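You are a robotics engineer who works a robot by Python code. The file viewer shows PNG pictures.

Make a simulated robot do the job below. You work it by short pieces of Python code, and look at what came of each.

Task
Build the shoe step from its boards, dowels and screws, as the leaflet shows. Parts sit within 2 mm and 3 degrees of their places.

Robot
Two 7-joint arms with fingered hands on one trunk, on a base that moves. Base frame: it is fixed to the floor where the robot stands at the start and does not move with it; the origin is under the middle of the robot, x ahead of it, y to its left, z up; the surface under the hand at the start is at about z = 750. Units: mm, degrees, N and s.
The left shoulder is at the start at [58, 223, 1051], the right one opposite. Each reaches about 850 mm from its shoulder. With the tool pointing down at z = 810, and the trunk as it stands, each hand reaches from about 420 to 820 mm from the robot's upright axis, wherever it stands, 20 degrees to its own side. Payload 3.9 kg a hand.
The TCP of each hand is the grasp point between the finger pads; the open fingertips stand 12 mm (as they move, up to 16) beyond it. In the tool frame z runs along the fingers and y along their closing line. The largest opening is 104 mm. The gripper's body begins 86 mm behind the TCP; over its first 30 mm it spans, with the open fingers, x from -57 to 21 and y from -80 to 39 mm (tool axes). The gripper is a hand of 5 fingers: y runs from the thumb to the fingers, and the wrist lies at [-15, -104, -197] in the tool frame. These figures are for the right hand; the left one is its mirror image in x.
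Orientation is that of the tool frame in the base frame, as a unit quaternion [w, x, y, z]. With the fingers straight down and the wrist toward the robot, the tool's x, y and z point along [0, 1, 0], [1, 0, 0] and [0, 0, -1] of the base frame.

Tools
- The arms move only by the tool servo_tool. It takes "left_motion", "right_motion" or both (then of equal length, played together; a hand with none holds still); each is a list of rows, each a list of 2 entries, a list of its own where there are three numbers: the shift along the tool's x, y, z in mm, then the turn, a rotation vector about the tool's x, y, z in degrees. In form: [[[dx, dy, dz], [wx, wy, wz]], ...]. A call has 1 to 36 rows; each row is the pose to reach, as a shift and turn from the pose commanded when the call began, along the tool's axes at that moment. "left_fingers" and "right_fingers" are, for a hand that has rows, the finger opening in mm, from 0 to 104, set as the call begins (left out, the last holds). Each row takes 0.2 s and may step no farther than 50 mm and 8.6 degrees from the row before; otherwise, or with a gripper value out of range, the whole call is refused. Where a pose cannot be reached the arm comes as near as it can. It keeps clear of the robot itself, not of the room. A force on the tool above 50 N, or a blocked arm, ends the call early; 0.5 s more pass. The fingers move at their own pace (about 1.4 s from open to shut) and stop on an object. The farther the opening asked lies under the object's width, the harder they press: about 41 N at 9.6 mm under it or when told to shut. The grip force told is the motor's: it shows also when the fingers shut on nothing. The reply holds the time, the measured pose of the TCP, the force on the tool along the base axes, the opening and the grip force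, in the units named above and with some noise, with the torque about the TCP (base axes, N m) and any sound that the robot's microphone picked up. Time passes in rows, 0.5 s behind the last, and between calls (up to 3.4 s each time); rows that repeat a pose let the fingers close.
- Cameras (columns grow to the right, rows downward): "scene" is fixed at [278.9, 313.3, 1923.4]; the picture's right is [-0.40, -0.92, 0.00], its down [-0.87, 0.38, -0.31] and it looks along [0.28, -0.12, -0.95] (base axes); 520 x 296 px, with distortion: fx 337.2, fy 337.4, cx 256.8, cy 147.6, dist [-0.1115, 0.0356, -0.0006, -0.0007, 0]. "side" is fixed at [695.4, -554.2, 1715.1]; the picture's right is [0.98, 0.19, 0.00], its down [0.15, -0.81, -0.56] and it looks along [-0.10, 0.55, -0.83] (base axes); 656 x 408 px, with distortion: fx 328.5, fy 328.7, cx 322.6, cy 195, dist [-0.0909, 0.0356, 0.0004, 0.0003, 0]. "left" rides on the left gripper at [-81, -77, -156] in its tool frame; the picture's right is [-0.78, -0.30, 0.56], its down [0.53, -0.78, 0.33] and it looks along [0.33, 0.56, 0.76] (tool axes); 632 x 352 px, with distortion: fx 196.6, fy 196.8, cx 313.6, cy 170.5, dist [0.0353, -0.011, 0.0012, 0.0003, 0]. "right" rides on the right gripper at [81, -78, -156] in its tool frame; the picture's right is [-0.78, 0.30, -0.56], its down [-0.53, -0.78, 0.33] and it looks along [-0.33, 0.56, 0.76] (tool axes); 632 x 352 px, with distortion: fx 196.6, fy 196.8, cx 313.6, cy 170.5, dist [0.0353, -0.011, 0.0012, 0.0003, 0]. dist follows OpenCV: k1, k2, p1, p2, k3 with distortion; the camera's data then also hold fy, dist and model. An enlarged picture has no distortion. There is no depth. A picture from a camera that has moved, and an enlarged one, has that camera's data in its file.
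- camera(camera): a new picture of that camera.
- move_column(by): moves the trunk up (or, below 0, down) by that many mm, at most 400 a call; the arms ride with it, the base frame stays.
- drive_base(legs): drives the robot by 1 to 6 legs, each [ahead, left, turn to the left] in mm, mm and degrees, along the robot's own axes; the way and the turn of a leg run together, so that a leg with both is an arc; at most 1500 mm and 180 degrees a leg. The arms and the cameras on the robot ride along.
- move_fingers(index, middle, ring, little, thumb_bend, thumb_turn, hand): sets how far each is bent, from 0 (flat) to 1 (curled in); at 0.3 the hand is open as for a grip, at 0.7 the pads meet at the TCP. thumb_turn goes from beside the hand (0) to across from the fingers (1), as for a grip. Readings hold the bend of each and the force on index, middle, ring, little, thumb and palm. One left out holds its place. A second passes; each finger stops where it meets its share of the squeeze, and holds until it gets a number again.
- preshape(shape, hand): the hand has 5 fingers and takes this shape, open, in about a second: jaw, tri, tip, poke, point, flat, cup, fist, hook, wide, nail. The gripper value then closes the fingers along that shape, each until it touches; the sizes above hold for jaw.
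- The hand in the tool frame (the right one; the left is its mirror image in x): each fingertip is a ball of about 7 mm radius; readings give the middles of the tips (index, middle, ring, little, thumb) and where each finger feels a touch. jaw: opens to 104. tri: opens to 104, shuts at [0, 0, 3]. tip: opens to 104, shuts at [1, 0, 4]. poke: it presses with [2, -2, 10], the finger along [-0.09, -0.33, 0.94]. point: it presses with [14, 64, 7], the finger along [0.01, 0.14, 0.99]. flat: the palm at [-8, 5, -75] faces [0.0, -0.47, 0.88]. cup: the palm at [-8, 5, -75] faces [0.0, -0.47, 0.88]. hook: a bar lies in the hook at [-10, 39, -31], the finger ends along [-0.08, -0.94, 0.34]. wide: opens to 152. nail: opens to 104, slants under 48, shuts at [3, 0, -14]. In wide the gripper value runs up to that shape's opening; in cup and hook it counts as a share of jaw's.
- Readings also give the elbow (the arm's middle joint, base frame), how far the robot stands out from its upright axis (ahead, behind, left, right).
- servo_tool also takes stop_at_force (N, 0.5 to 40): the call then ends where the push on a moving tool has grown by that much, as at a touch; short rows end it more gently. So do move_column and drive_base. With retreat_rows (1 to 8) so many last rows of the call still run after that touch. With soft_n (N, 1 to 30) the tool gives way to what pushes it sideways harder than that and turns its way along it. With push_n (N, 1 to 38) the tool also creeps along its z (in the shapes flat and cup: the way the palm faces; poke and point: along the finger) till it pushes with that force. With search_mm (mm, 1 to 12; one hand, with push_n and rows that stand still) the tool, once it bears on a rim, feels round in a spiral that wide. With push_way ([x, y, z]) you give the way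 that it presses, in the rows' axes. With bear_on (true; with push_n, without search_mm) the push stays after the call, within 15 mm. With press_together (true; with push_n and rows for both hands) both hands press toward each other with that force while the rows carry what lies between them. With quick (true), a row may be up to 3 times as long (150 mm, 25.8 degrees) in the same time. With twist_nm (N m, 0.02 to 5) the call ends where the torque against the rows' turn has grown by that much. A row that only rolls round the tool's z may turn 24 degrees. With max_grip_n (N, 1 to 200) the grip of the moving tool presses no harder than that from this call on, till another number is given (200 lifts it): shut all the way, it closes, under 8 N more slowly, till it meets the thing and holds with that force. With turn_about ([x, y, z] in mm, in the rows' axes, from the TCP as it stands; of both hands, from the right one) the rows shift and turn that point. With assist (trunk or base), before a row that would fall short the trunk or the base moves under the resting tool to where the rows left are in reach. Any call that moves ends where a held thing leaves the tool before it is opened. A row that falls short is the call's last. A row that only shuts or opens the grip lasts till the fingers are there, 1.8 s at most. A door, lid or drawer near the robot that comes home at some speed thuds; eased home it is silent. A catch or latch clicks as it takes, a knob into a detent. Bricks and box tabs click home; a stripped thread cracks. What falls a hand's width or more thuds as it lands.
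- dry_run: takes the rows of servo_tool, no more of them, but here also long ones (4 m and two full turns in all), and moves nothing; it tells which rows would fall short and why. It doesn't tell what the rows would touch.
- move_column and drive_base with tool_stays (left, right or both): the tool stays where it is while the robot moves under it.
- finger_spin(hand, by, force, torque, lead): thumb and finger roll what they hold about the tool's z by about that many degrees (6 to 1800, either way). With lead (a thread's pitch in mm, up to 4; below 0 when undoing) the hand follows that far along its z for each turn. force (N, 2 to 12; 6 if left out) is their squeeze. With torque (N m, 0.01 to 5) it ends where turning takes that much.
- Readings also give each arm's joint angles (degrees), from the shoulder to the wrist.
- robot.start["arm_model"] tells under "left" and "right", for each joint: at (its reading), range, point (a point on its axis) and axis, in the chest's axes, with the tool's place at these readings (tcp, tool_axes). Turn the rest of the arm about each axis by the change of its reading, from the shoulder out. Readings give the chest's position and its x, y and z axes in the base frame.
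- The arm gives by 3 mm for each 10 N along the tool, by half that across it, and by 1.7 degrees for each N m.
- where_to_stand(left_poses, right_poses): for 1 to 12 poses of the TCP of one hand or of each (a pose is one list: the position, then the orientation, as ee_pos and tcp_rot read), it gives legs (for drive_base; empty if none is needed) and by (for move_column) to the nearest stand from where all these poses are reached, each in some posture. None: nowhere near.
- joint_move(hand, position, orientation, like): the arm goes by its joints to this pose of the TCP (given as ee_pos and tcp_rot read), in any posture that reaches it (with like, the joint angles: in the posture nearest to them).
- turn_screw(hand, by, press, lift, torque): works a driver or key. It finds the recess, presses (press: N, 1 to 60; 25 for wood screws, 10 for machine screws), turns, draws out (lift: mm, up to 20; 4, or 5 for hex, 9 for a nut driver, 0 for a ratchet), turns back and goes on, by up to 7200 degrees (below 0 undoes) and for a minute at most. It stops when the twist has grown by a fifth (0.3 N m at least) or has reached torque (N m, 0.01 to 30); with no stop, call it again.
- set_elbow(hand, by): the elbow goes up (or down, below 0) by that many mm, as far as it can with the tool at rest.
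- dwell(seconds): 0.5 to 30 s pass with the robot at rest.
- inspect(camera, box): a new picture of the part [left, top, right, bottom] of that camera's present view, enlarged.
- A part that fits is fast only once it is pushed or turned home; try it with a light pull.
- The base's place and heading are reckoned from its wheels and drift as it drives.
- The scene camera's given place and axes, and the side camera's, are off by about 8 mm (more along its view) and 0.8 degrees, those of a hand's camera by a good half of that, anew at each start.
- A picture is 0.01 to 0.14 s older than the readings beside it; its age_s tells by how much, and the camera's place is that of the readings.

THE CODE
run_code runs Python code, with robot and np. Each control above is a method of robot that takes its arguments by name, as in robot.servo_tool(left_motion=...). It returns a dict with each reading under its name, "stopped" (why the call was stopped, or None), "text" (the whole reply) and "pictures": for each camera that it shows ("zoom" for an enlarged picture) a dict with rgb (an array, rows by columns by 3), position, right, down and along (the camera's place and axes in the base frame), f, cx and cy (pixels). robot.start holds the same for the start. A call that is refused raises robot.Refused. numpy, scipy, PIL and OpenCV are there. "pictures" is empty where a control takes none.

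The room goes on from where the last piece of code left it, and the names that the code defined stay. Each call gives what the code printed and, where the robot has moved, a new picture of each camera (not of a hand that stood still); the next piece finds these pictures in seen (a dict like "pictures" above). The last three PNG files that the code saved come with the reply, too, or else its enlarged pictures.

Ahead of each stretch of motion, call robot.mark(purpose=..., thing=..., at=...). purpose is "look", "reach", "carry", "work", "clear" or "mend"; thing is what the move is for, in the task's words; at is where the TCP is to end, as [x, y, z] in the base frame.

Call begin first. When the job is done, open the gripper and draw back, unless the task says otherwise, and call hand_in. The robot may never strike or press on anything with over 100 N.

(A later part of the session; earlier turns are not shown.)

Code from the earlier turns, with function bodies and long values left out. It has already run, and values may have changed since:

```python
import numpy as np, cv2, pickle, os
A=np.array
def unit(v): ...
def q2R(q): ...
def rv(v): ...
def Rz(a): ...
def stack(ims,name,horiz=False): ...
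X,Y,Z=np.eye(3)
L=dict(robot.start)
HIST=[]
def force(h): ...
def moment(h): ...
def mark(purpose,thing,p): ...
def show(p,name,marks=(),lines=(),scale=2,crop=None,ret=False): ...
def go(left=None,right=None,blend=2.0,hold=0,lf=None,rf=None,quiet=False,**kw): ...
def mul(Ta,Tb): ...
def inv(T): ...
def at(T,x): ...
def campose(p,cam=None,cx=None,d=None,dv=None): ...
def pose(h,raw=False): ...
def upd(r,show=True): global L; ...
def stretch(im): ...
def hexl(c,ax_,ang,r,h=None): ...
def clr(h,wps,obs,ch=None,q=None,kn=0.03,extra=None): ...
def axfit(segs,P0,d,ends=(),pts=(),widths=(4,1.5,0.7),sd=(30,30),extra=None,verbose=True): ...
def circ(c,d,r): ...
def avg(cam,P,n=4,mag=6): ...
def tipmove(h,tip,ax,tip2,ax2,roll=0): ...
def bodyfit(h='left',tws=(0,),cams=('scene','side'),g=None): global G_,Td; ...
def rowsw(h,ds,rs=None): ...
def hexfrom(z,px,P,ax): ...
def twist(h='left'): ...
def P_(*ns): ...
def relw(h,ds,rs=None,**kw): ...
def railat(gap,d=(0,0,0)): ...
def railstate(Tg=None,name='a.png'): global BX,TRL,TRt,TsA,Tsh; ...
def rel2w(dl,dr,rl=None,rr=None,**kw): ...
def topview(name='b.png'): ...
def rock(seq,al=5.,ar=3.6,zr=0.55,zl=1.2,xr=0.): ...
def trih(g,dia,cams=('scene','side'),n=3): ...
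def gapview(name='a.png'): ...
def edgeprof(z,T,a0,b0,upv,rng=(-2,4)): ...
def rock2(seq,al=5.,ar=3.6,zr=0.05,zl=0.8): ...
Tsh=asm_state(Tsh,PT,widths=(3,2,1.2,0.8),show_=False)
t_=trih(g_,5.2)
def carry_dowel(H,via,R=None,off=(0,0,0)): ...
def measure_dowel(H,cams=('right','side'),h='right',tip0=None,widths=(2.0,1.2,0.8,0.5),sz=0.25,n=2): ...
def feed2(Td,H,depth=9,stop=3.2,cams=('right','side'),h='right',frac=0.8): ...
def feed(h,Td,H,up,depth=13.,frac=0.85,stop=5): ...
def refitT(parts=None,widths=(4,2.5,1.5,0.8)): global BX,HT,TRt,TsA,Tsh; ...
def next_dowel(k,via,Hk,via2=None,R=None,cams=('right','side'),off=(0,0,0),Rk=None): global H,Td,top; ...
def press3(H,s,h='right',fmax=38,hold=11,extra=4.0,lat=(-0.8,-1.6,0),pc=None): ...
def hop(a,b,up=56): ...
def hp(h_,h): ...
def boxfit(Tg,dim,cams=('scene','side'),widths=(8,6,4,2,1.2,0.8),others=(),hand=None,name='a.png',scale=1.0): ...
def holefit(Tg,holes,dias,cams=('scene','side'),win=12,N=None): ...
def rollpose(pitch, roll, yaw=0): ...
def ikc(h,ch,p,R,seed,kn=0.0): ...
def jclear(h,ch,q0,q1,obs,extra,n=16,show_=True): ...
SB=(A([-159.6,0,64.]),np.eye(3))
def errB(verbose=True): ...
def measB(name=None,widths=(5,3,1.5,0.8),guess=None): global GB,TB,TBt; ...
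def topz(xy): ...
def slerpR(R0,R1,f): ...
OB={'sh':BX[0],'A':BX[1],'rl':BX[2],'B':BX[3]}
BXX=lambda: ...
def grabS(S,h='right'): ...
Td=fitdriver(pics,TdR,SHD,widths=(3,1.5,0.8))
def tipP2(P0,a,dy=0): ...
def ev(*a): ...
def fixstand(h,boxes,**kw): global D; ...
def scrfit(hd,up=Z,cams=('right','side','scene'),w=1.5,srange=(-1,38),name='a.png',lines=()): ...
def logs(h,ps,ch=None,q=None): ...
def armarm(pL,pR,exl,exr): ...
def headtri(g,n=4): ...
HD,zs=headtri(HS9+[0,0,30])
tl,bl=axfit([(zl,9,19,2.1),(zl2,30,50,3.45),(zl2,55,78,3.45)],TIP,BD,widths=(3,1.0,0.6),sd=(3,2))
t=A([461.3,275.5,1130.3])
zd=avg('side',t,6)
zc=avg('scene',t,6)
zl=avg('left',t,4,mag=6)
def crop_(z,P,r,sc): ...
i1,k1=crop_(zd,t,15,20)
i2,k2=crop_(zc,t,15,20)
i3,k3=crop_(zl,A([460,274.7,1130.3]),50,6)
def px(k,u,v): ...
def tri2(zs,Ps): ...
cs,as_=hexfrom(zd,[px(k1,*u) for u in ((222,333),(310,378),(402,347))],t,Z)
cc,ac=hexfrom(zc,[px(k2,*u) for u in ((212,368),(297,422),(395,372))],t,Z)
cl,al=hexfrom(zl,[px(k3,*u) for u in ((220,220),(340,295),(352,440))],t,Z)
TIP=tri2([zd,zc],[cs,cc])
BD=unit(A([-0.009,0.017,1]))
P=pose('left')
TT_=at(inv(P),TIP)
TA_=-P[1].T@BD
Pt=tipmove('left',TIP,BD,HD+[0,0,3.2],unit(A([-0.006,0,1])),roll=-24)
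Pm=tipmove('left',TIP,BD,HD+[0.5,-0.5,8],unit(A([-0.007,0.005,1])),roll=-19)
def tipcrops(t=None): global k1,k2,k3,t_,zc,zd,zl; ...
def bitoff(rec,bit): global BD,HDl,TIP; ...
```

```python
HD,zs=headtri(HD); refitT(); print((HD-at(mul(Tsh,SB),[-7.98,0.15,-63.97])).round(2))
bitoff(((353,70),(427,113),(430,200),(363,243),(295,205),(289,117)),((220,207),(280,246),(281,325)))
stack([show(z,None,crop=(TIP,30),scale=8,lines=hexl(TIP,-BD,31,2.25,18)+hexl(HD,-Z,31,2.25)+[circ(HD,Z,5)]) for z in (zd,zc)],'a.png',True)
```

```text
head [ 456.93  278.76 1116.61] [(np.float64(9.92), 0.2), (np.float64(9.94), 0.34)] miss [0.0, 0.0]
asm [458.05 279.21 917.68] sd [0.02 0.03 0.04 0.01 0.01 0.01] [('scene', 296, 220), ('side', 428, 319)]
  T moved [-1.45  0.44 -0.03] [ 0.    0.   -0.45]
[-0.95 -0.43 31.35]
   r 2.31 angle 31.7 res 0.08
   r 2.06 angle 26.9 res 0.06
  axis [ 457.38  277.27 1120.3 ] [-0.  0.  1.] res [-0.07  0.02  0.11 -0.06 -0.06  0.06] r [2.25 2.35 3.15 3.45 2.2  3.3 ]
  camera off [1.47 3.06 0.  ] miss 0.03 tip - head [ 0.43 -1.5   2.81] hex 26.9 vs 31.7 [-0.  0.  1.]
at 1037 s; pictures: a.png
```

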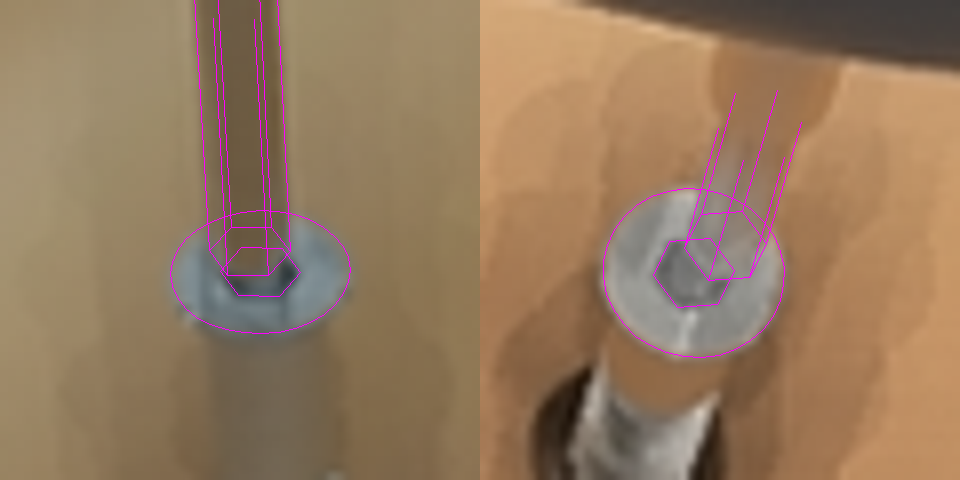

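```python
def nudge(d,roll=0,**kw):
    P=pose('left'); tt=at(P,TT_); Q=Rz(roll); dp=tt+A(d,float)+Q@(P[0]-tt)-P[0]
    return relw('left',[dp,dp],[(0,0,roll)]*2,**kw)
P=pose('left'); TT_=at(inv(P),TIP); print(TT_)
r=nudge((-0.4,1.45,-1.6),roll=2)
tipcrops(); HD,zs=headtri(HD)
```

```text
[-164.25   16.16  -47.07]
t=1038.6 stopped=None | left joints allow a turn about the tool's z of: [90.0, -100.0] | stops so far: 1, the hardest at 52 N
  L [ 494.8  243.5 1280.7] z [ 0.74 -0.67 -0.02] y [-0.67 -0.74 -0.11] F [-0.6 -0.  -2.5] M [-0.09 -0.12  0.05] gap 0.3 grip 64.1 q [ 97   8 -93  59  -6  28   8]
predicted tip [ 458.27  279.16 1116.85]
  head [ 456.33  278.61 1116.62] [(np.float64(9.96), 0.19), (np.float64(9.94), 0.37)] miss [0.04, 0.04]
at 1039 s; pictures: scene, side, a.png
```

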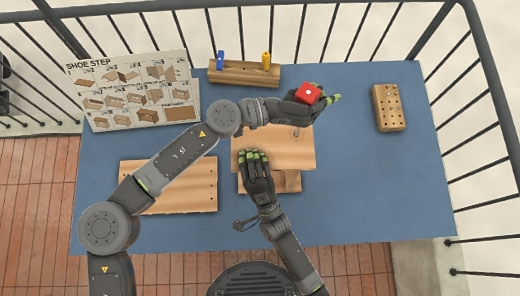

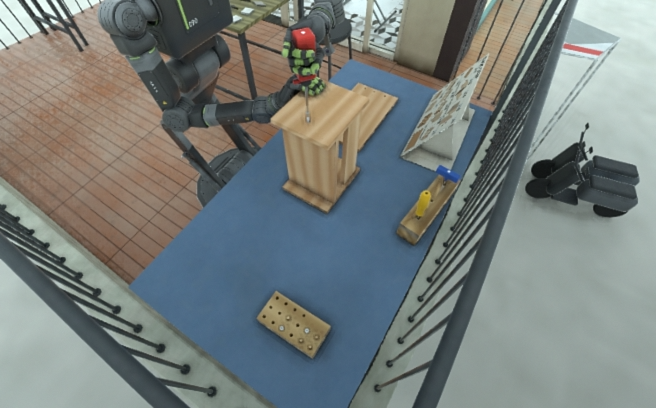

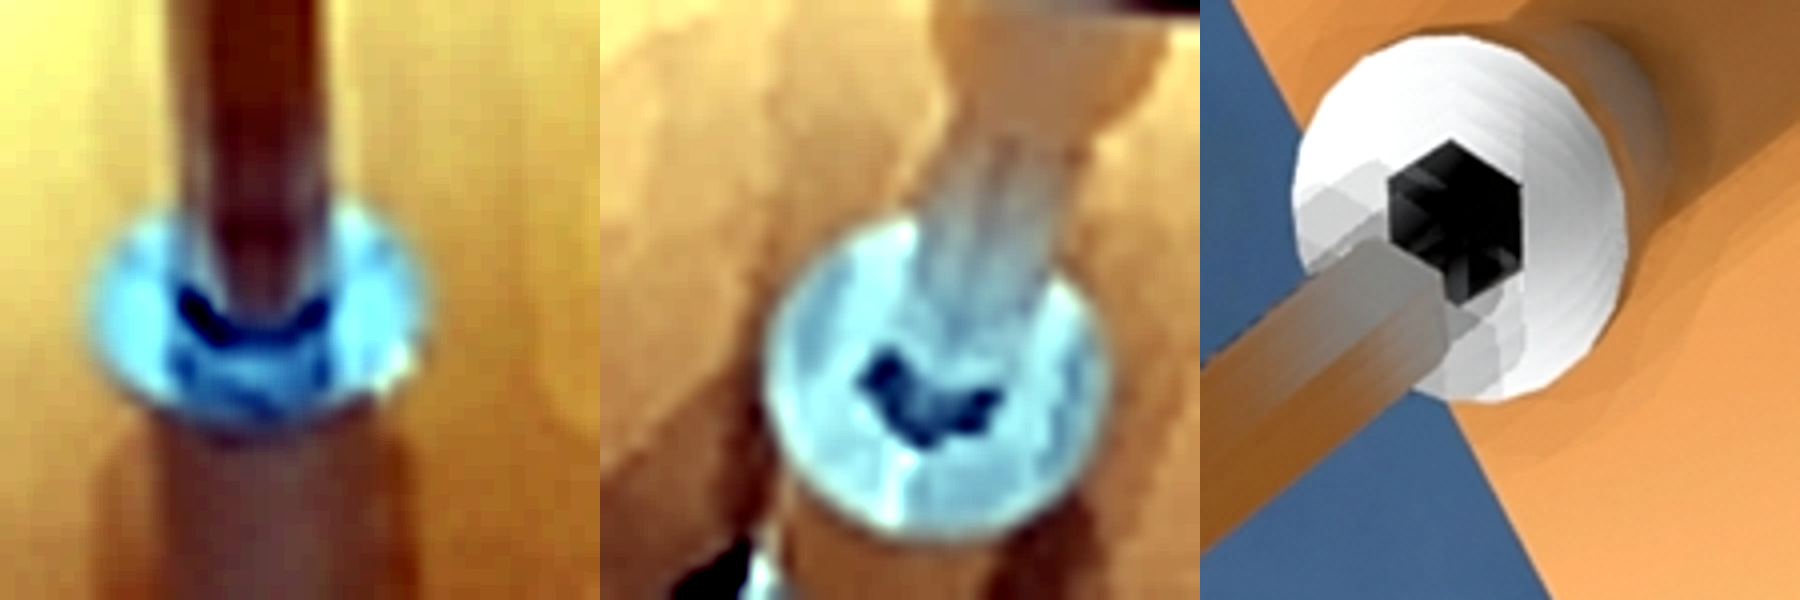

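```python
bitoff(((250,138),(322,183),(323,268),(258,306),(189,262),(187,178)),((181,235),(241,273),(245,352)))
stack([show(z,None,crop=(TIP,30),scale=8,lines=hexl(TIP,-BD,31,2.25,18)+hexl(HD,-Z,31,2.25)+[circ(HD,Z,5)]) for z in (zd,zc)],'a.png',True)
```

```text
r 2.26 angle 30.7 res 0.04
   r 2.08 angle 30.0 res 0.06
  axis [ 457.02  277.94 1116.85] [-0.  0.  1.] res [-0.08  0.01  0.11 -0.04 -0.04  0.04] r [2.25 2.3  3.2  3.6  2.2  3.35]
  camera off [ 0.53 -0.19  0.  ] miss 0.00 tip - head [ 0.68 -0.67  1.75] hex 30.0 vs 30.7 [-0.01  0.    1.  ]
at 1039 s; pictures: a.png
```

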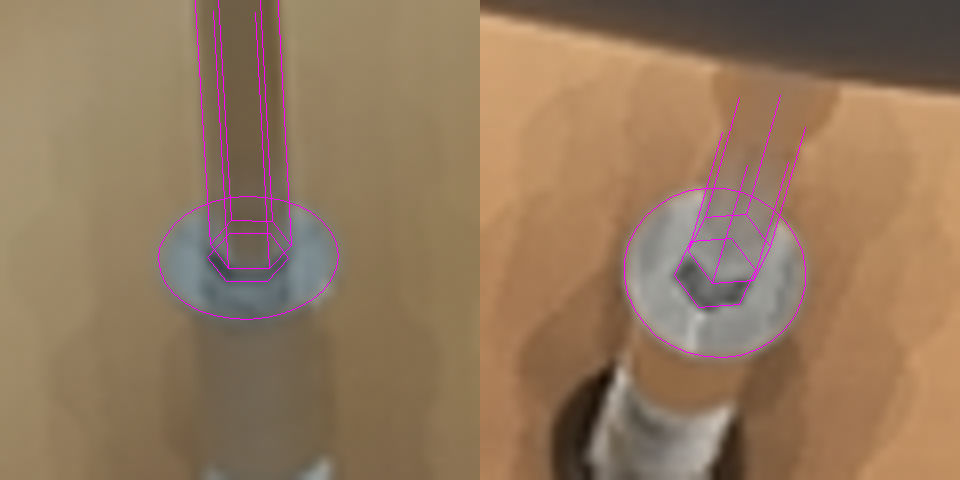

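```python
mark('work','screw',pose('left')[0]-[0,0,36])
P=pose('left'); TT_=at(inv(P),TIP); p0=P[0]
r=relw('left',[(-0.6,0.6,-0.4),(-0.6,0.6,-1.0),(-0.6,0.6,-2),(-0.6,0.6,-3.2),(-0.6,0.6,-4.5),(-0.6,0.6,-6),(-0.6,0.6,-7.5),(-0.6,0.6,-9)],stop_at_force=4)
print((pose('left')[0]-p0).round(2)); tipcrops()
```

```text
t=1040.7 stopped=stopped in row 8 (left hand): the force on the tool changed by as much as was asked; the commanded pose now lies on the row's line, as far along as the tool got | left joints allow a turn about the tool's z of: [90.0, -100.0] | stops so far: 1, the hardest at 52 N | stopped in row 8 (left hand): the force on the tool changed by as much as was asked; the commanded pose now lies on the row's line, as far along as the tool got
  L [ 492.6  243.6 1276.4] z [ 0.74 -0.67 -0.03] y [-0.67 -0.74 -0.11] F [ 0.7 -0.2 -1.3] M [-0.08 -0.05  0.  ] gap 0.3 grip 63.5 q [ 97   8 -93  60  -6  28   8]
[-2.19  0.06 -4.33]
predicted tip [ 454.58  278.08 1114.11]
at 1041 s; pictures: scene, left, side, a.png
```

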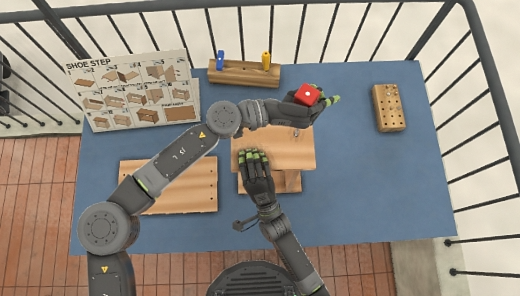

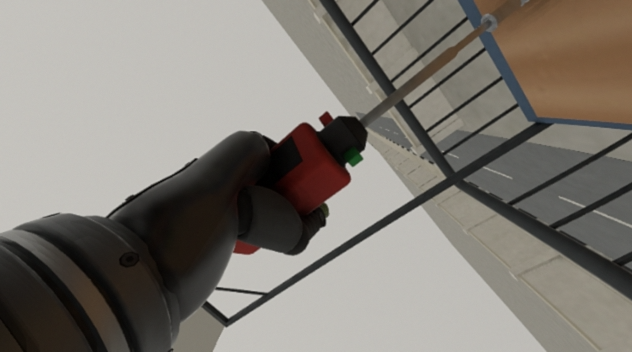

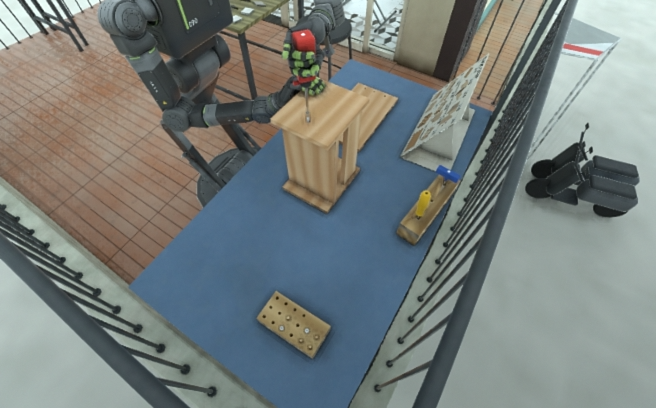

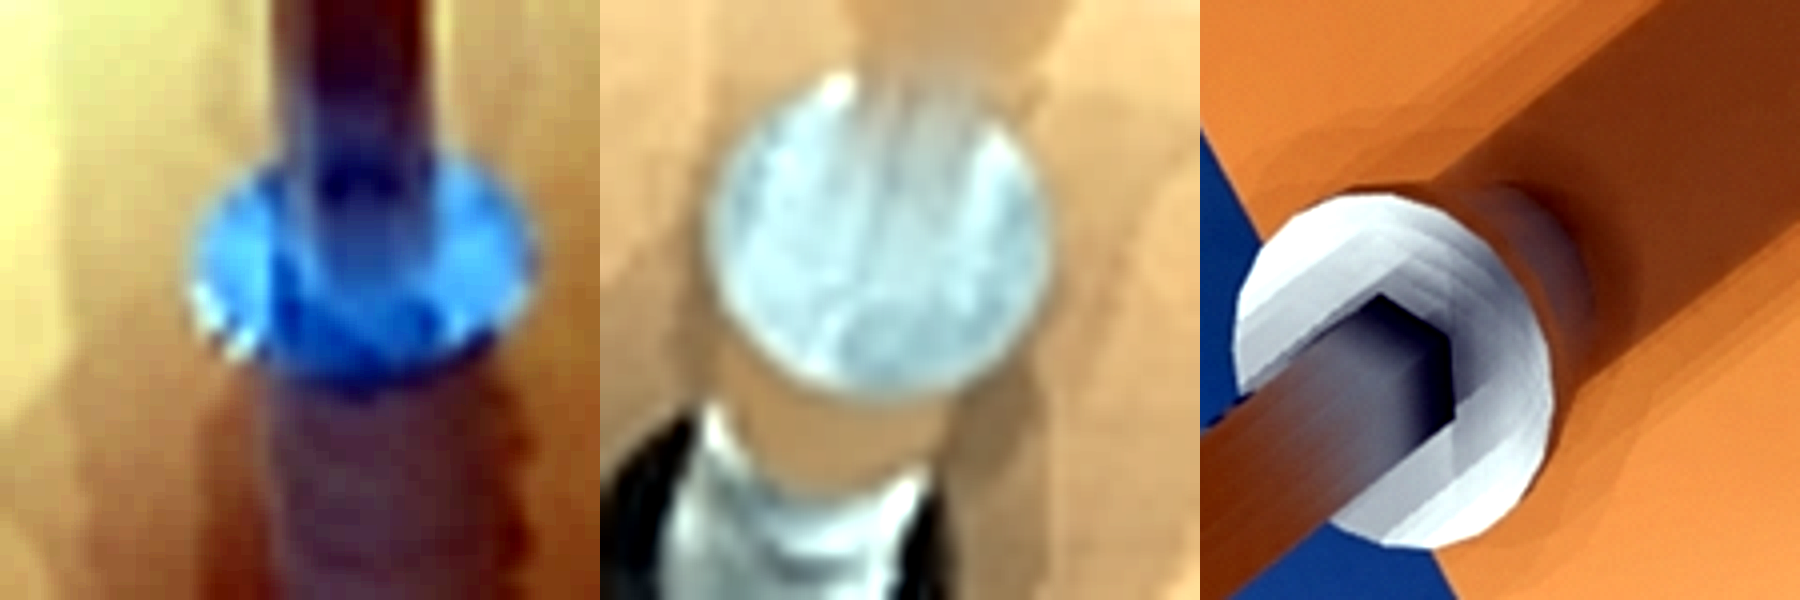

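```python
AXS=-Z; pics=bodyfit(); P=pose('left'); p00=P[0].copy(); TA_=-P[1].T@unit(A([-0.005,0.002,1]))
def dstate(look_=True):
    P=pose('left'); tw,f=twist(); print('  t %.1f pos %.1f push %.1f twist %.2f'%(L['time_s'],(P[0]-p00)@AXS,f,tw),'bit up',(-P[1]@TA_).round(3),'F',force('left').round(1),'R',force('right').round(1),moment('right').round(2),L['left_finger forces'])
def drive(ds,lat=(0,0,0),rot=(0,0,0),**kw):
    P=pose('left'); tt=at(P,TT_); n=len(ds); rows=[];rs=[]
    for i,d in enumerate(ds):
        f=min(1,(i+1)/max(1,min(n,4))); w=A(rot,float)*f; rows.append(AXS*d+A(lat,float)*f+(rv(w)-np.eye(3))@(P[0]-tt)); rs.append(w)
    r=upd(robot.servo_tool(left_motion=rowsw('left',rows,rs),**kw),False)
    print(r['stopped'],[l for l in r['text'].split('\n') if not l.startswith(('left','right','time_s','trunk','robot x','stands','chest','stops so'))]); dstate(); return r
dstate(); r=drive([2,4,6,8,10,10],lat=(1.0,0.4,0))
def sview(name='a.png'):
    t=at(pose('left'),TT_); zs=[avg('side',t+[0,0,10],2),avg('scene',t,2)]; H_=at(mul(Tsh,SB),[-7.98,0.15,-63.97])
    stack([show(zs[0],None,crop=(t+[0,0,10],110),scale=2.5,lines=[[H_,H_+[0,0,140]]]),show(zs[1],None,crop=(t,55),scale=5,lines=[[H_,H_+[0,0,70]]])],name,True)
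refitT(); sview()
```

```text
driver in tool [  1.7  -1.6 -52.3] [-119.9    2.1  123.5] [(0.27, 123)]
  t 1040.7 pos 0.0 push 1.7 twist 0.02 bit up [-0.01  0.    1.  ] F [ 0.7 -0.2 -1.3] R [-1.8  2.2 -0.1] [-0.05 -0.02 -0.01] [32.1, 16.6, 8.4, 6.9, 64.5, 0.0]
None []
  t 1042.4 pos 3.6 push 12.3 twist 0.30 bit up [-0. -0.  1.] F [0.9 0.  9.3] R [ 0.2  1.5 -0.7] [ 0.03 -0.02  0.05] [33.6, 17.5, 8.4, 8.8, 65.4, 0.0]
asm [457.41 279.13 917.65] sd [0.03 0.04 0.04 0.02 0.01 0.01] [('scene', 297, 224), ('side', 419, 316)]
  T moved [-0.64 -0.08 -0.03] [ 0.03  0.01 -0.27]
at 1045 s; pictures: scene, left, side, a.png
```

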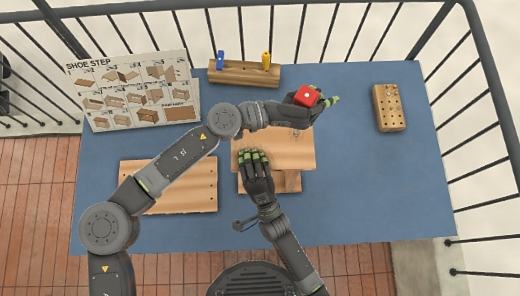

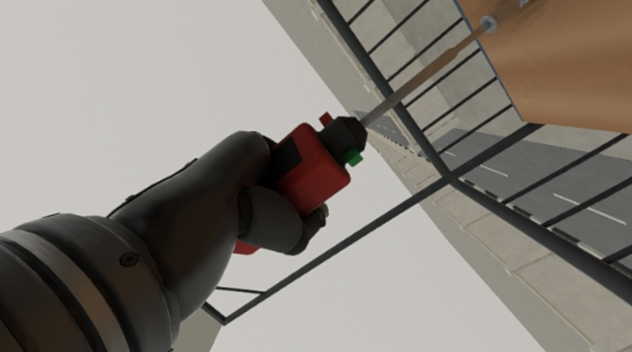

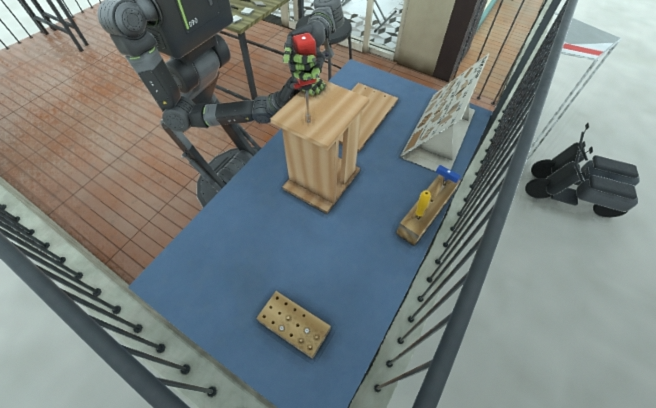

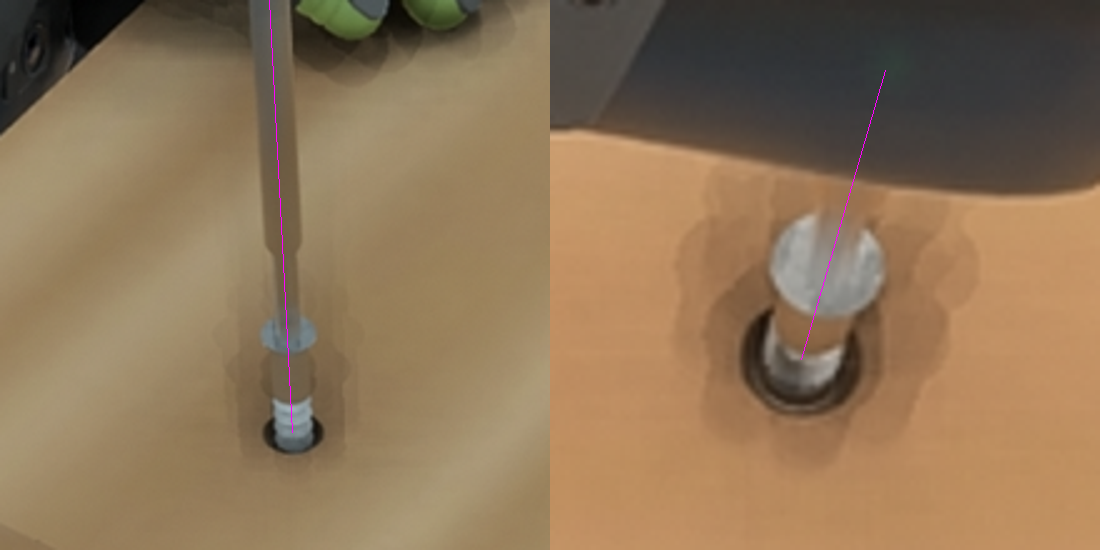

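```python
r=drive([1.5*i for i in range(1,13)]+[18]); refitT(); sview()
HD,zs=headtri(at(pose('left'),TT_)+[0,0,2.5]); print('head over face %.1f'%(HD[2]-1085.4))
```

```text
None []
  t 1048.4 pos 18.5 push 19.2 twist 0.81 bit up [ 0.   -0.01  1.  ] F [-0.2 -0.7 16.2] R [1.8 0.6 0.4] [0.04 0.07 0.02] [38.2, 18.9, 8.5, 11.9, 68.9, 0.1]
asm [457.32 279.18 917.62] sd [0.03 0.03 0.05 0.01 0.01 0.01] [('scene', 296, 219), ('side', 423, 316)]
  T moved [-0.09  0.06 -0.03] [-0.03 -0.02 -0.02]
  head [ 454.46  278.81 1095.56] [(np.float64(9.89), 0.24), (np.float64(10.0), 0.58)] miss [1.23, 1.23]
head over face 10.2
at 1050 s; pictures: scene, left, side, a.png
```

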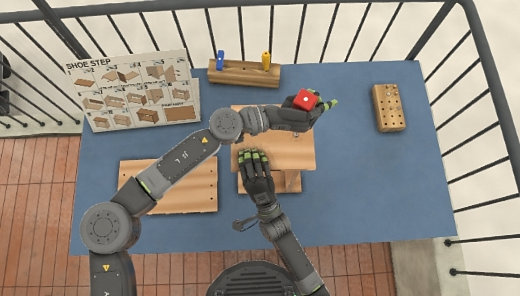

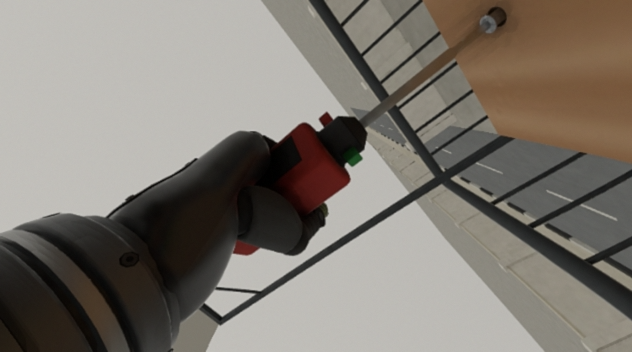

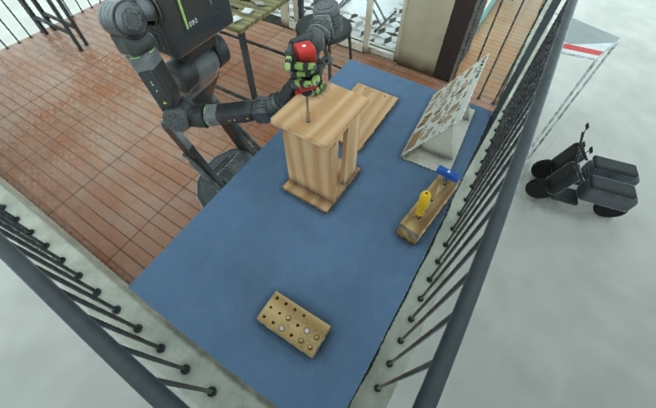

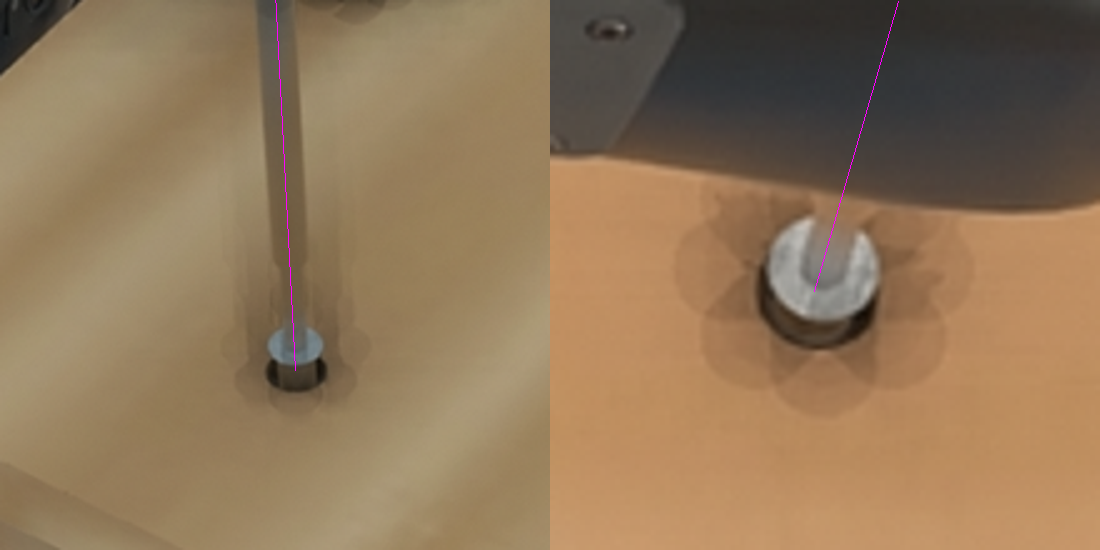

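```python
r=drive([1.2*i for i in range(1,11)]+[12,12]); refitT(); sview()
```

```text
None []
  t 1053.0 pos 29.6 push 19.7 twist 1.21 bit up [ 0.01 -0.    1.  ] F [ 1.  -0.7 16.7] R [ 4.1  1.6 -0.7] [-0.03 -0.01  0.06] [43.3, 18.9, 8.0, 11.3, 68.0, 0.1]
asm [457.09 278.94 917.69] sd [0.03 0.04 0.05 0.01 0.01 0.01] [('scene', 301, 207), ('side', 419, 310)]
  T moved [-0.23 -0.25  0.07] [ 0.   -0.01 -0.4 ]
at 1054 s; pictures: scene, left, side, a.png
```

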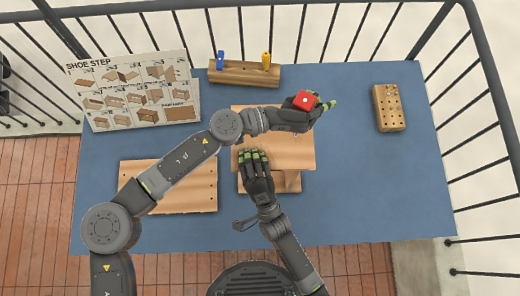

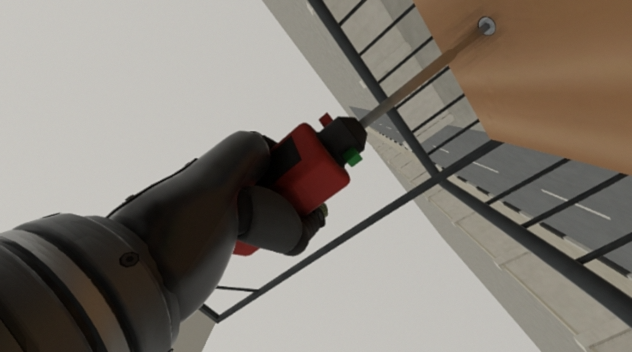

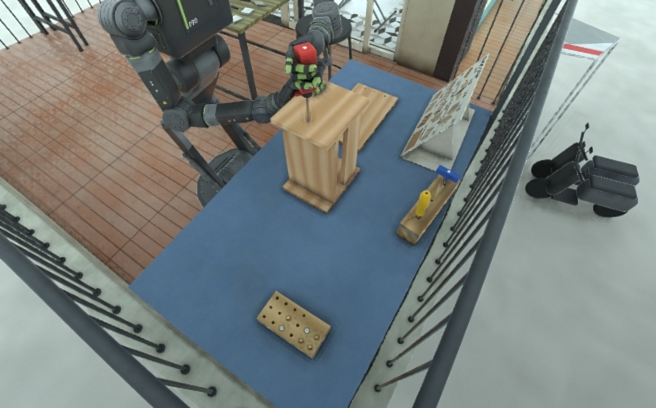

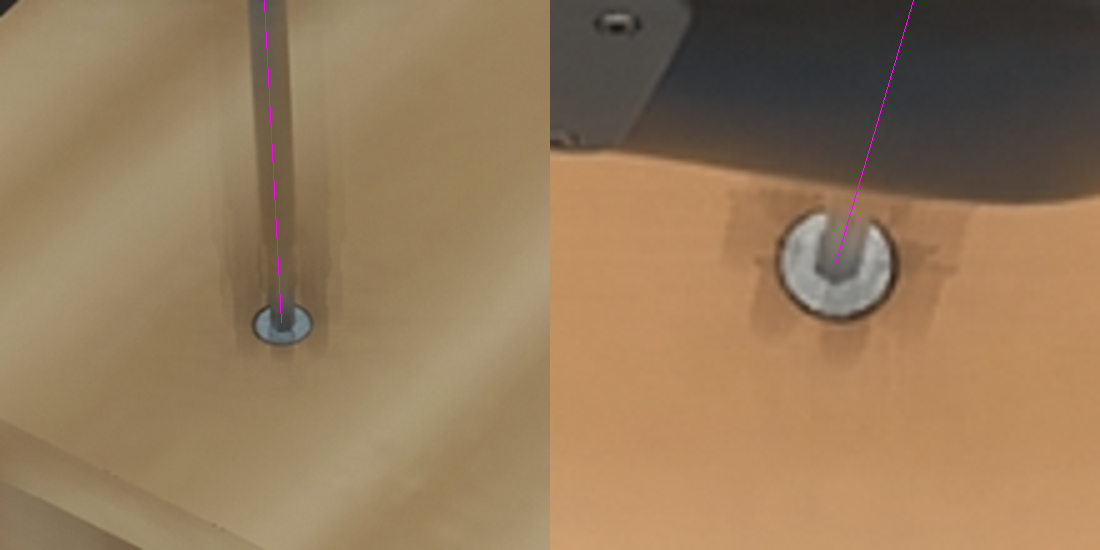

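```python
r=drive([1,2,3,3.5]); print([l for l in r['text'].split('\n') if 'sound' in l or 'click' in l])
```

```text
None []
  t 1054.4 pos 31.8 push 22.3 twist 1.38 bit up [ 0.01 -0.    1.  ] F [ 1.  -0.1 19.3] R [ 4.5  2.3 -0.2] [0.   0.05 0.  ] [42.5, 20.3, 8.3, 12.8, 65.2, 0.0]
[]
at 1054 s; pictures: scene, side
```

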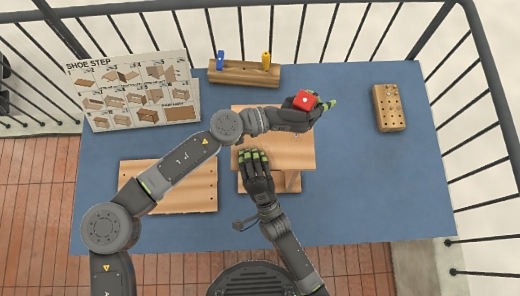

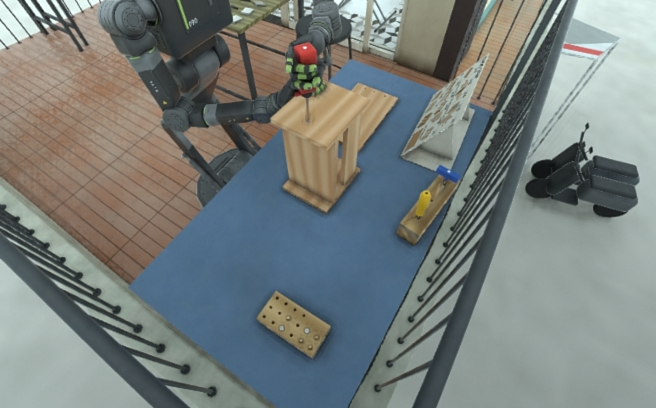

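```python
r=drive([1,2,3,3.5,3.5]); print(r['text'][-400:])
```

```text
None []
  t 1055.7 pos 32.9 push 29.1 twist 1.31 bit up [ 0.01 -0.01  1.  ] F [ 1.1 -0.6 26.1] R [ 6.1  0.8 -0.4] [ 0.08  0.05 -0.01] [41.6, 20.5, 8.1, 13.7, 66.1, 0.1]
4, -33.5]
right_elbow: [39.2, 207.5, 942.2]
left joints allow a turn about the tool's z of: [80.0, -60.0]
trunk travel left (down, up): [-374.0, 17.0]
robot x, y, heading: [38.7, 445.9, -21.0]
stands out: [634.0, 315.0, 321.0, 286.0]
chest position: [10.4, 457.6, 1260.9]
chest axes: [[0.9323, -0.3618, -0.0014], [0.3618, 0.9323, -0.0005], [0.0015, -0.0001, 1.0]]
stops so far: 1, the hardest at 52 N
at 1056 s; pictures: scene, side
```

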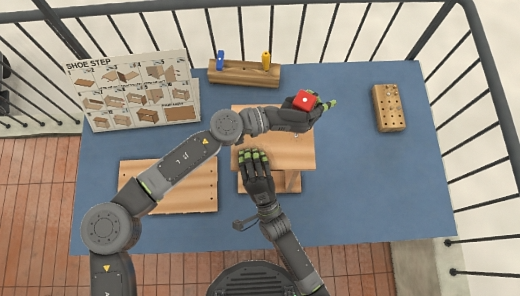

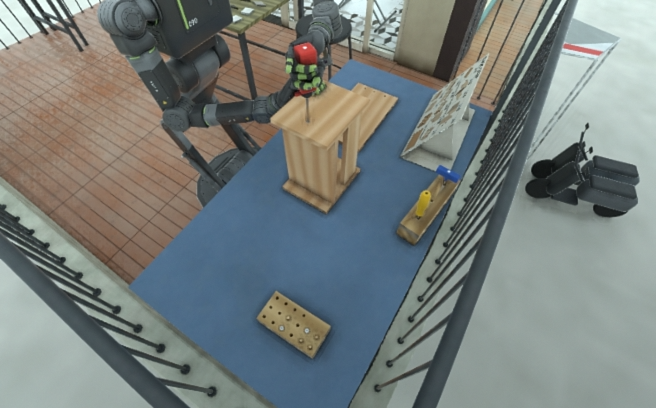

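```python
print(r['text']); refitT(); t=at(pose('left'),TT_)
zl=avg('left',t,2,mag=5); zc=avg('scene',t,3); zd=avg('side',t,3); H_=at(mul(Tsh,SB),[-7.98,0.15,-63.97])
stack([crop_(zl,H_,90,3)[0],crop_(zc,H_,27,10)[0],crop_(zd,H_,27,10)[0]],'a.png',True)
```

```text
time_s: 1055.7
left_ee_pos: [553.9, 51.8, 1243.6]
left_tcp_rot: [0.317, 0.603, -0.396, 0.615]
left_wrist_force: [0.8, -1.0, 26.1]
left_moment: [1.0, 0.54, 1.3]
left_finger_gap: 0.3
left_grasp_force: 74.9
left_shape: fingers
left_bend: [0.72, 0.85, 0.8, 0.4, 0.63, 0.98]
left_finger forces: [41.6, 20.5, 8.1, 13.7, 66.1, 0.1]
left_fingertips: [[-6.5, 8.9, -1.9], [9.3, -13.0, -28.3], [25.1, -11.5, -21.3], [43.6, 47.3, -13.2], [-4.2, -5.3, -3.1]]
left_touch: [[-11.1, 24.9, -67.3], [10.1, 15.3, -29.7], [27.6, 13.9, -31.3], [47.3, 17.7, -71.4], [-2.6, -22.0, -37.0]]
left_joint angles: [93.9, 8.3, -93.7, 61.3, -7.0, 23.9, 7.1]
left_elbow: [440.4, 556.2, 1280.3]
right_ee_pos: [535.8, 239.0, 1078.8]
right_tcp_rot: [0.601, 0.487, 0.496, 0.394]
right_wrist_force: [6.0, -1.5, -0.4]
right_moment: [0.09, 0.02, -0.01]
right_finger_gap: 7.0
right_grasp_force: 41.0
right_shape: jaw
right_bend: [0.66, 0.69, 0.7, 0.7, 0.65, 1.0]
right_finger forces: [20.8, 14.1, 4.9, 0.0, 41.0, 0.0]
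right_fingertips: [[6.4, 12.3, 4.5], [-8.6, 9.5, 2.6], [-26.4, 6.2, -0.1], [-42.8, 7.9, -11.9], [0.9, -12.8, 3.4]]
right_touch: [[7.2, 8.6, 4.5], [-8.2, 5.3, 3.6], [-25.8, 1.5, 0.0], -, [-0.2, -8.4, 2.7]]
right_joint angles: [10.6, 1.6, -27.7, 91.1, 20.6, 29.4, -33.5]
right_elbow: [39.2, 207.5, 942.2]
left joints allow a turn about the tool's z of: [80.0, -60.0]
trunk travel left (down, up): [-374.0, 17.0]
robot x, y, heading: [38.7, 445.9, -21.0]
stands out: [634.0, 315.0, 321.0, 286.0]
chest position: [10.4, 457.6, 1260.9]
chest axes: [[0.9323, -0.3618, -0.0014], [0.3618, 0.9323, -0.0005], [0.0015, -0.0001, 1.0]]
stops so far: 1, the hardest at 52 N
asm [456.69 278.41 917.65] sd [0.02 0.03 0.04 0.01 0.01 0.01] [('scene', 300, 233), ('side', 427, 311)]
  T moved [-0.4  -0.53 -0.04] [ 0.05  0.01 -0.57]
at 1056 s; pictures: a.png
```

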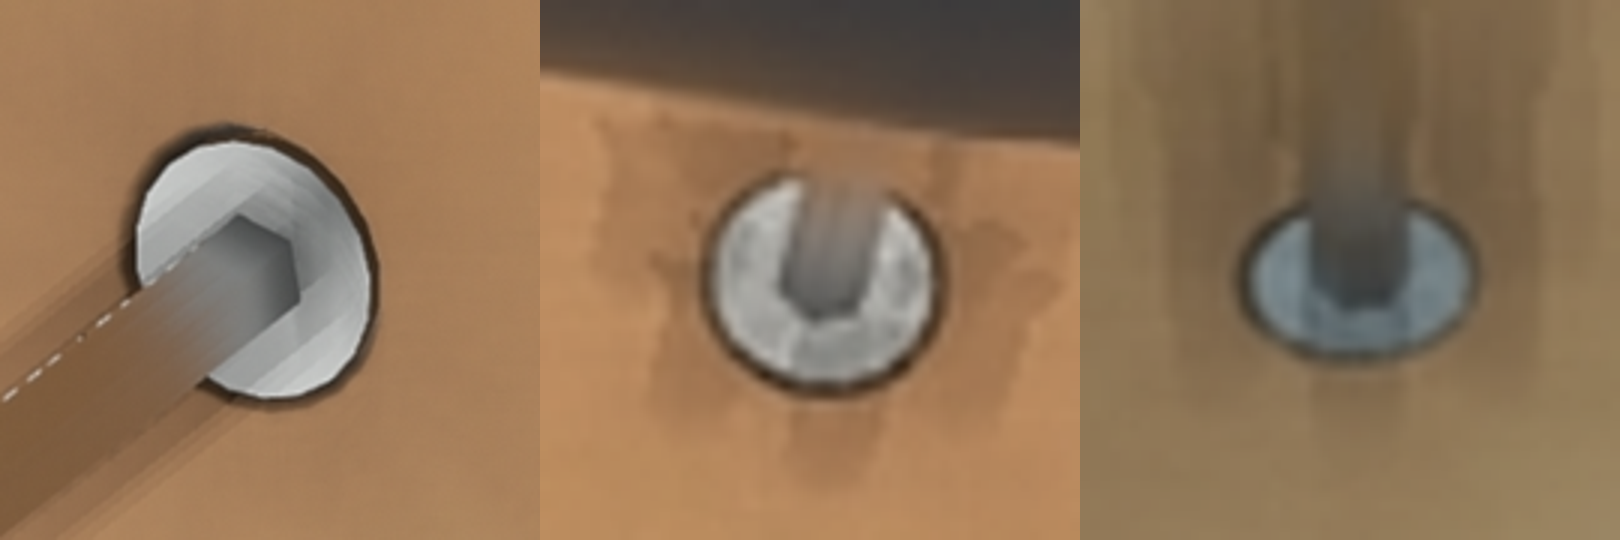

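```python
P_('upd'); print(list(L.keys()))
def scan(o,path,depth=0):
    if isinstance(o,str):
        if 'click' in o and len(o)<6000 and 'def ' not in o: print(path,[l for l in o.split('\n') if 'click' in l or l.startswith(('time_s','left_moment','left_wrist'))])
    elif depth<3 and isinstance(o,dict):
        for k,v in list(o.items())[:2000]: scan(v,path+'.'+str(k),depth+1)
    elif depth<3 and isinstance(o,(list,tuple)):
        for i,v in enumerate(o[:3000]): scan(v,path+'[%d]'%i,depth+1)
for k,v in list(globals().items()):
    if not k.startswith('__'): scan(v,k)
```

```text
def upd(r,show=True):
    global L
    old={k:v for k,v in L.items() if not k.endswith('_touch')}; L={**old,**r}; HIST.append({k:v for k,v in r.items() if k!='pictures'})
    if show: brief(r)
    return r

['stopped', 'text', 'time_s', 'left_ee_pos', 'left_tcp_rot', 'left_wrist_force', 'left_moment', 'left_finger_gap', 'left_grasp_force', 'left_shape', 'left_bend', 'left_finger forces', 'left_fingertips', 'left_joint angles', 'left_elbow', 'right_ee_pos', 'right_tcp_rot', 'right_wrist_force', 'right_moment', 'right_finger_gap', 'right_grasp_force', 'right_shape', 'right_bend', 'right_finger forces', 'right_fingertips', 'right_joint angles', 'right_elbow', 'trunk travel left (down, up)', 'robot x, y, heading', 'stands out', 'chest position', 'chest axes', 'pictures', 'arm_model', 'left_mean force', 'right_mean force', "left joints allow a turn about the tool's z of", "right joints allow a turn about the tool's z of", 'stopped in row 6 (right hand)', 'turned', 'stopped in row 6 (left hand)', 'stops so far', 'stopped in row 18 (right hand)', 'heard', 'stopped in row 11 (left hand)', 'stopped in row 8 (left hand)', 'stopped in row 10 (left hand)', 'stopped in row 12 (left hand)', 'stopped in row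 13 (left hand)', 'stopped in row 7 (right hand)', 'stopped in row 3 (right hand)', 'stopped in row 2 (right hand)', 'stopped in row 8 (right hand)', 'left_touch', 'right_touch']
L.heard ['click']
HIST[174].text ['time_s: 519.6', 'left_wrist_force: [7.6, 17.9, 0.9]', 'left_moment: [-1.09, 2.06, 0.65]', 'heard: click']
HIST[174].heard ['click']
at 1056 s; pictures: none, as the robot has not moved
```

```python
def twh(h_):
    R=q2R(h_['left_tcp_rot']); F=R.T@A(h_['left_wrist_force']); M=R.T@A(h_['left_moment']); W=R.T@A([0,0,-3.]); tt=A([-162.33,24.61,-45.78])/1000 if h_['time_s']<900 else TT_/1000; ax=unit(A([-0.99,0.15,0.05])) if h_['time_s']<900 else TA_
    return round(float(-(F-W)@ax),1),round(float(-(M-np.cross(A([2,-2,-54])/1000,W)-np.cross(tt,F-W))@ax),2)
for i in list(range(160,179))+list(range(len(HIST)-7,len(HIST))):
    h_=HIST[i]
    if 'left_tcp_rot' in h_: print(i,h_['time_s'],h_['left_ee_pos'],twh(h_),h_.get('heard'),h_['left_grasp_force'])
```

```text
160 508.5 [657.6, 234.8, 795.9] (10.3, 0.61) None 82.9
161 509.7 [665.1, 239.3, 794.0] (0.2, 0.58) None 82.6
162 510.6 [665.5, 236.7, 792.1] (9.2, 0.62) None 82.8
163 511.1 [664.2, 236.6, 792.9] (13.4, 0.56) None 82.6
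164 511.6 [664.0, 233.6, 792.2] (14.6, 0.63) None 83.0
165 512.3 [664.6, 233.3, 792.6] (17.2, 0.69) None 82.9
166 512.9 [662.1, 231.7, 792.2] (17.1, 0.85) None 83.4
167 513.3 [662.4, 230.4, 793.0] (20.5, 0.95) None 83.4
168 513.9 [662.0, 229.3, 791.1] (20.7, 0.96) None 83.3
169 514.6 [661.7, 228.6, 791.8] (22.3, 0.85) None 85.2
170 515.4 [662.4, 225.4, 791.5] (22.6, 0.98) None 111.5
171 516.1 [660.8, 224.2, 790.8] (23.7, 1.06) None 96.4
172 517.4 [662.8, 226.1, 792.1] (13.4, 0.39) None 91.3
173 518.9 [662.9, 220.6, 786.6] (18.8, 1.22) None 90.0
174 519.6 [661.3, 220.9, 787.1] (19.2, 1.53) click 88.6
175 520.1 [661.5, 219.0, 787.3] (21.8, 1.44) None 87.9
176 520.8 [661.4, 217.6, 785.7] (25.4, 1.41) None 87.0
177 521.5 [662.1, 215.7, 786.5] (25.7, 1.34) None 86.7
178 522.2 [660.3, 216.6, 785.5] (28.3, 1.32) None 86.5
337 1038.6 [548.8, 50.1, 1281.6] (0.5, 0.03) None 64.1
338 1040.7 [548.3, 50.3, 1276.4] (1.7, 0.02) None 63.5
339 1042.4 [550.7, 51.1, 1273.0] (12.3, 0.3) None 66.8
340 1048.4 [550.4, 52.0, 1257.1] (19.2, 0.81) None 73.1
341 1053.0 [552.2, 51.3, 1245.7] (19.7, 1.21) None 74.7
342 1054.4 [553.9, 51.9, 1244.0] (22.3, 1.38) None 74.8
343 1055.7 [553.9, 51.8, 1243.6] (29.1, 1.31) None 74.9
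at 1056 s; pictures: none, as the robot has not moved
```

```python
r=drive([-5,-10,-14,-15,-15,-12,-9,-6,-4,-3,-3,-3,-3]); print(r.get('heard'))
t=at(pose('left'),TT_); zl=avg('left',t,1,mag=5); zc=avg('scene',t,2); zd=avg('side',t,2)
stack([crop_(zl,H_,90,3)[0],crop_(zc,H_,27,10)[0],crop_(zd,H_,27,10)[0]],'a.png',True)
```

```text
None []
  t 1058.4 pos 32.0 push 21.7 twist 1.24 bit up [ 0.01 -0.01  1.  ] F [ 1.7  0.2 18.7] R [ 6.6  0.2 -0.2] [ 0.02  0.07 -0.01] [43.1, 18.9, 7.6, 12.3, 65.6, 0.0]
None
at 1058 s; pictures: scene, side, a.png
```

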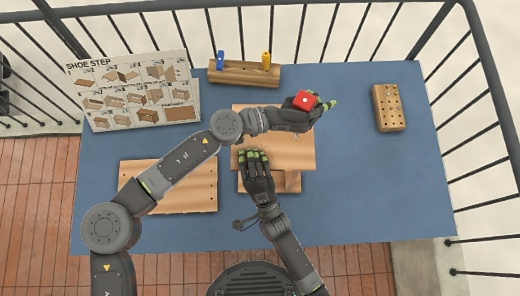

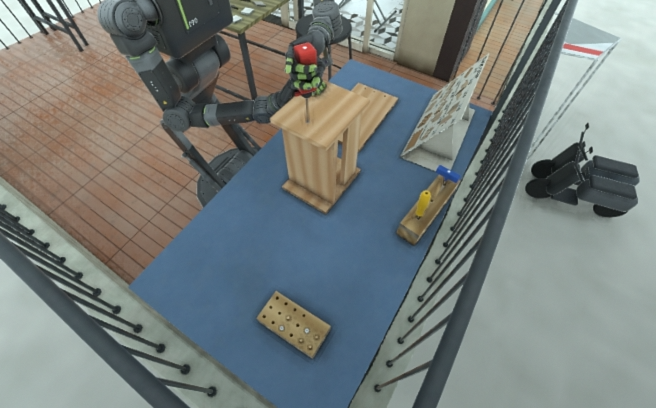

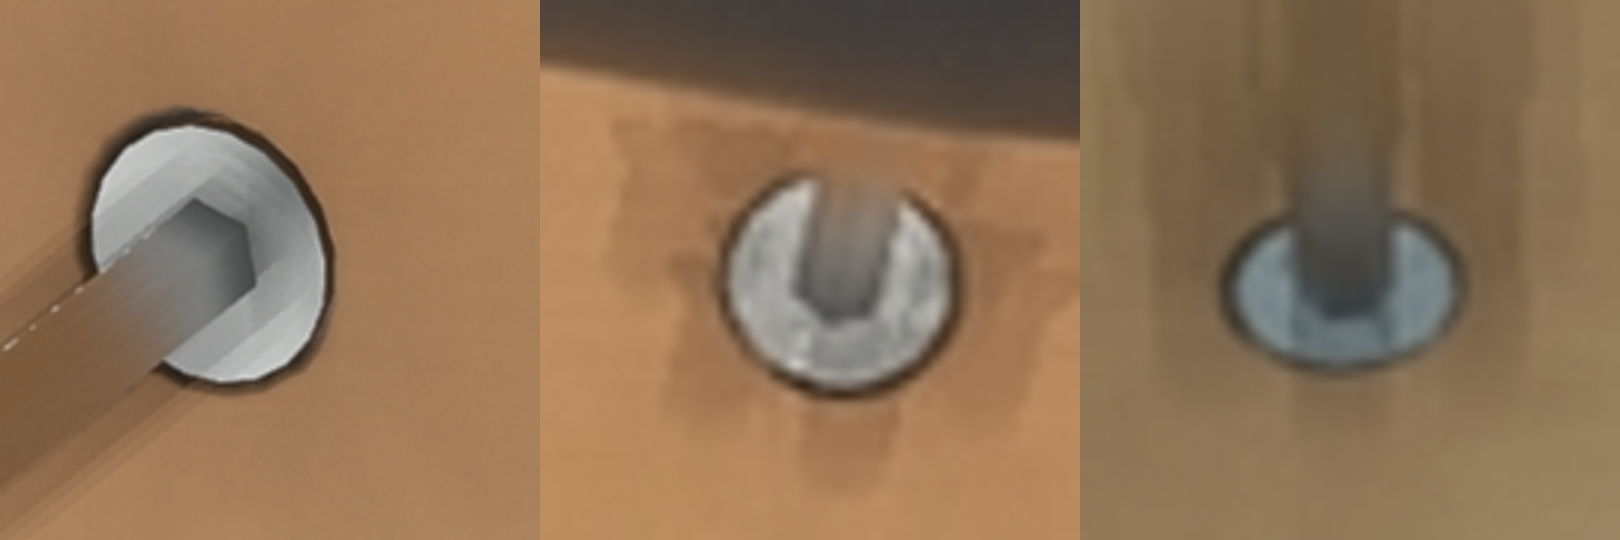

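```python
r=drive([-3,-6,-9,-12,-13,-13],rot=(0,0,4.5)); print(r.get('heard'))
```

```text
None []
  t 1060.1 pos 32.6 push -0.0 twist 0.21 bit up [-0.01 -0.    1.  ] F [-0.1  0.2 -3. ] R [3.5 1.9 0.2] [-0.01  0.04  0.02] [38.1, 15.3, 7.2, 8.6, 63.3, 0.8]
None
at 1060 s; pictures: scene, side
```

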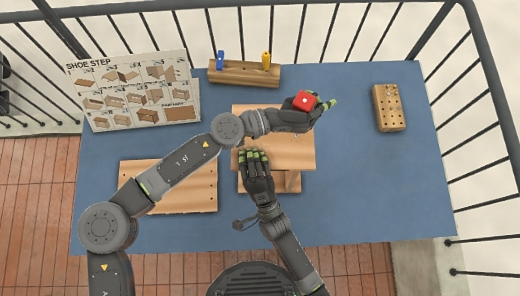

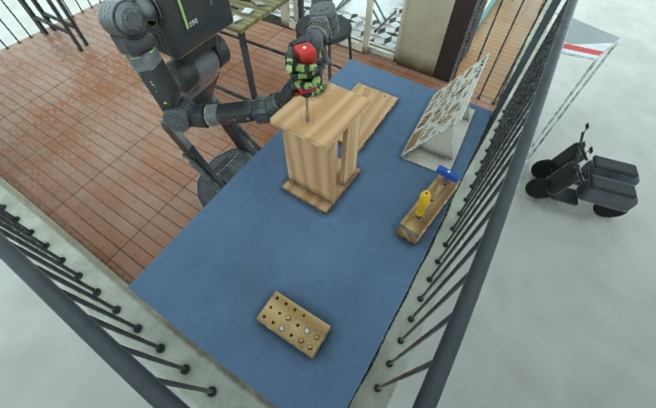

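```python
r=drive([4,8,11,13,14,14,14,14]); print(r.get('heard'))
```

```text
None ['heard: click']
  t 1061.8 pos 33.1 push 23.5 twist 1.19 bit up [ 0.01 -0.    1.  ] F [-0.6 -0.1 20.5] R [ 6.6  1.3 -0.7] [ 0.03  0.06 -0.01] [45.3, 18.5, 6.7, 11.7, 64.9, 0.7]
click
at 1062 s; pictures: scene, side
```

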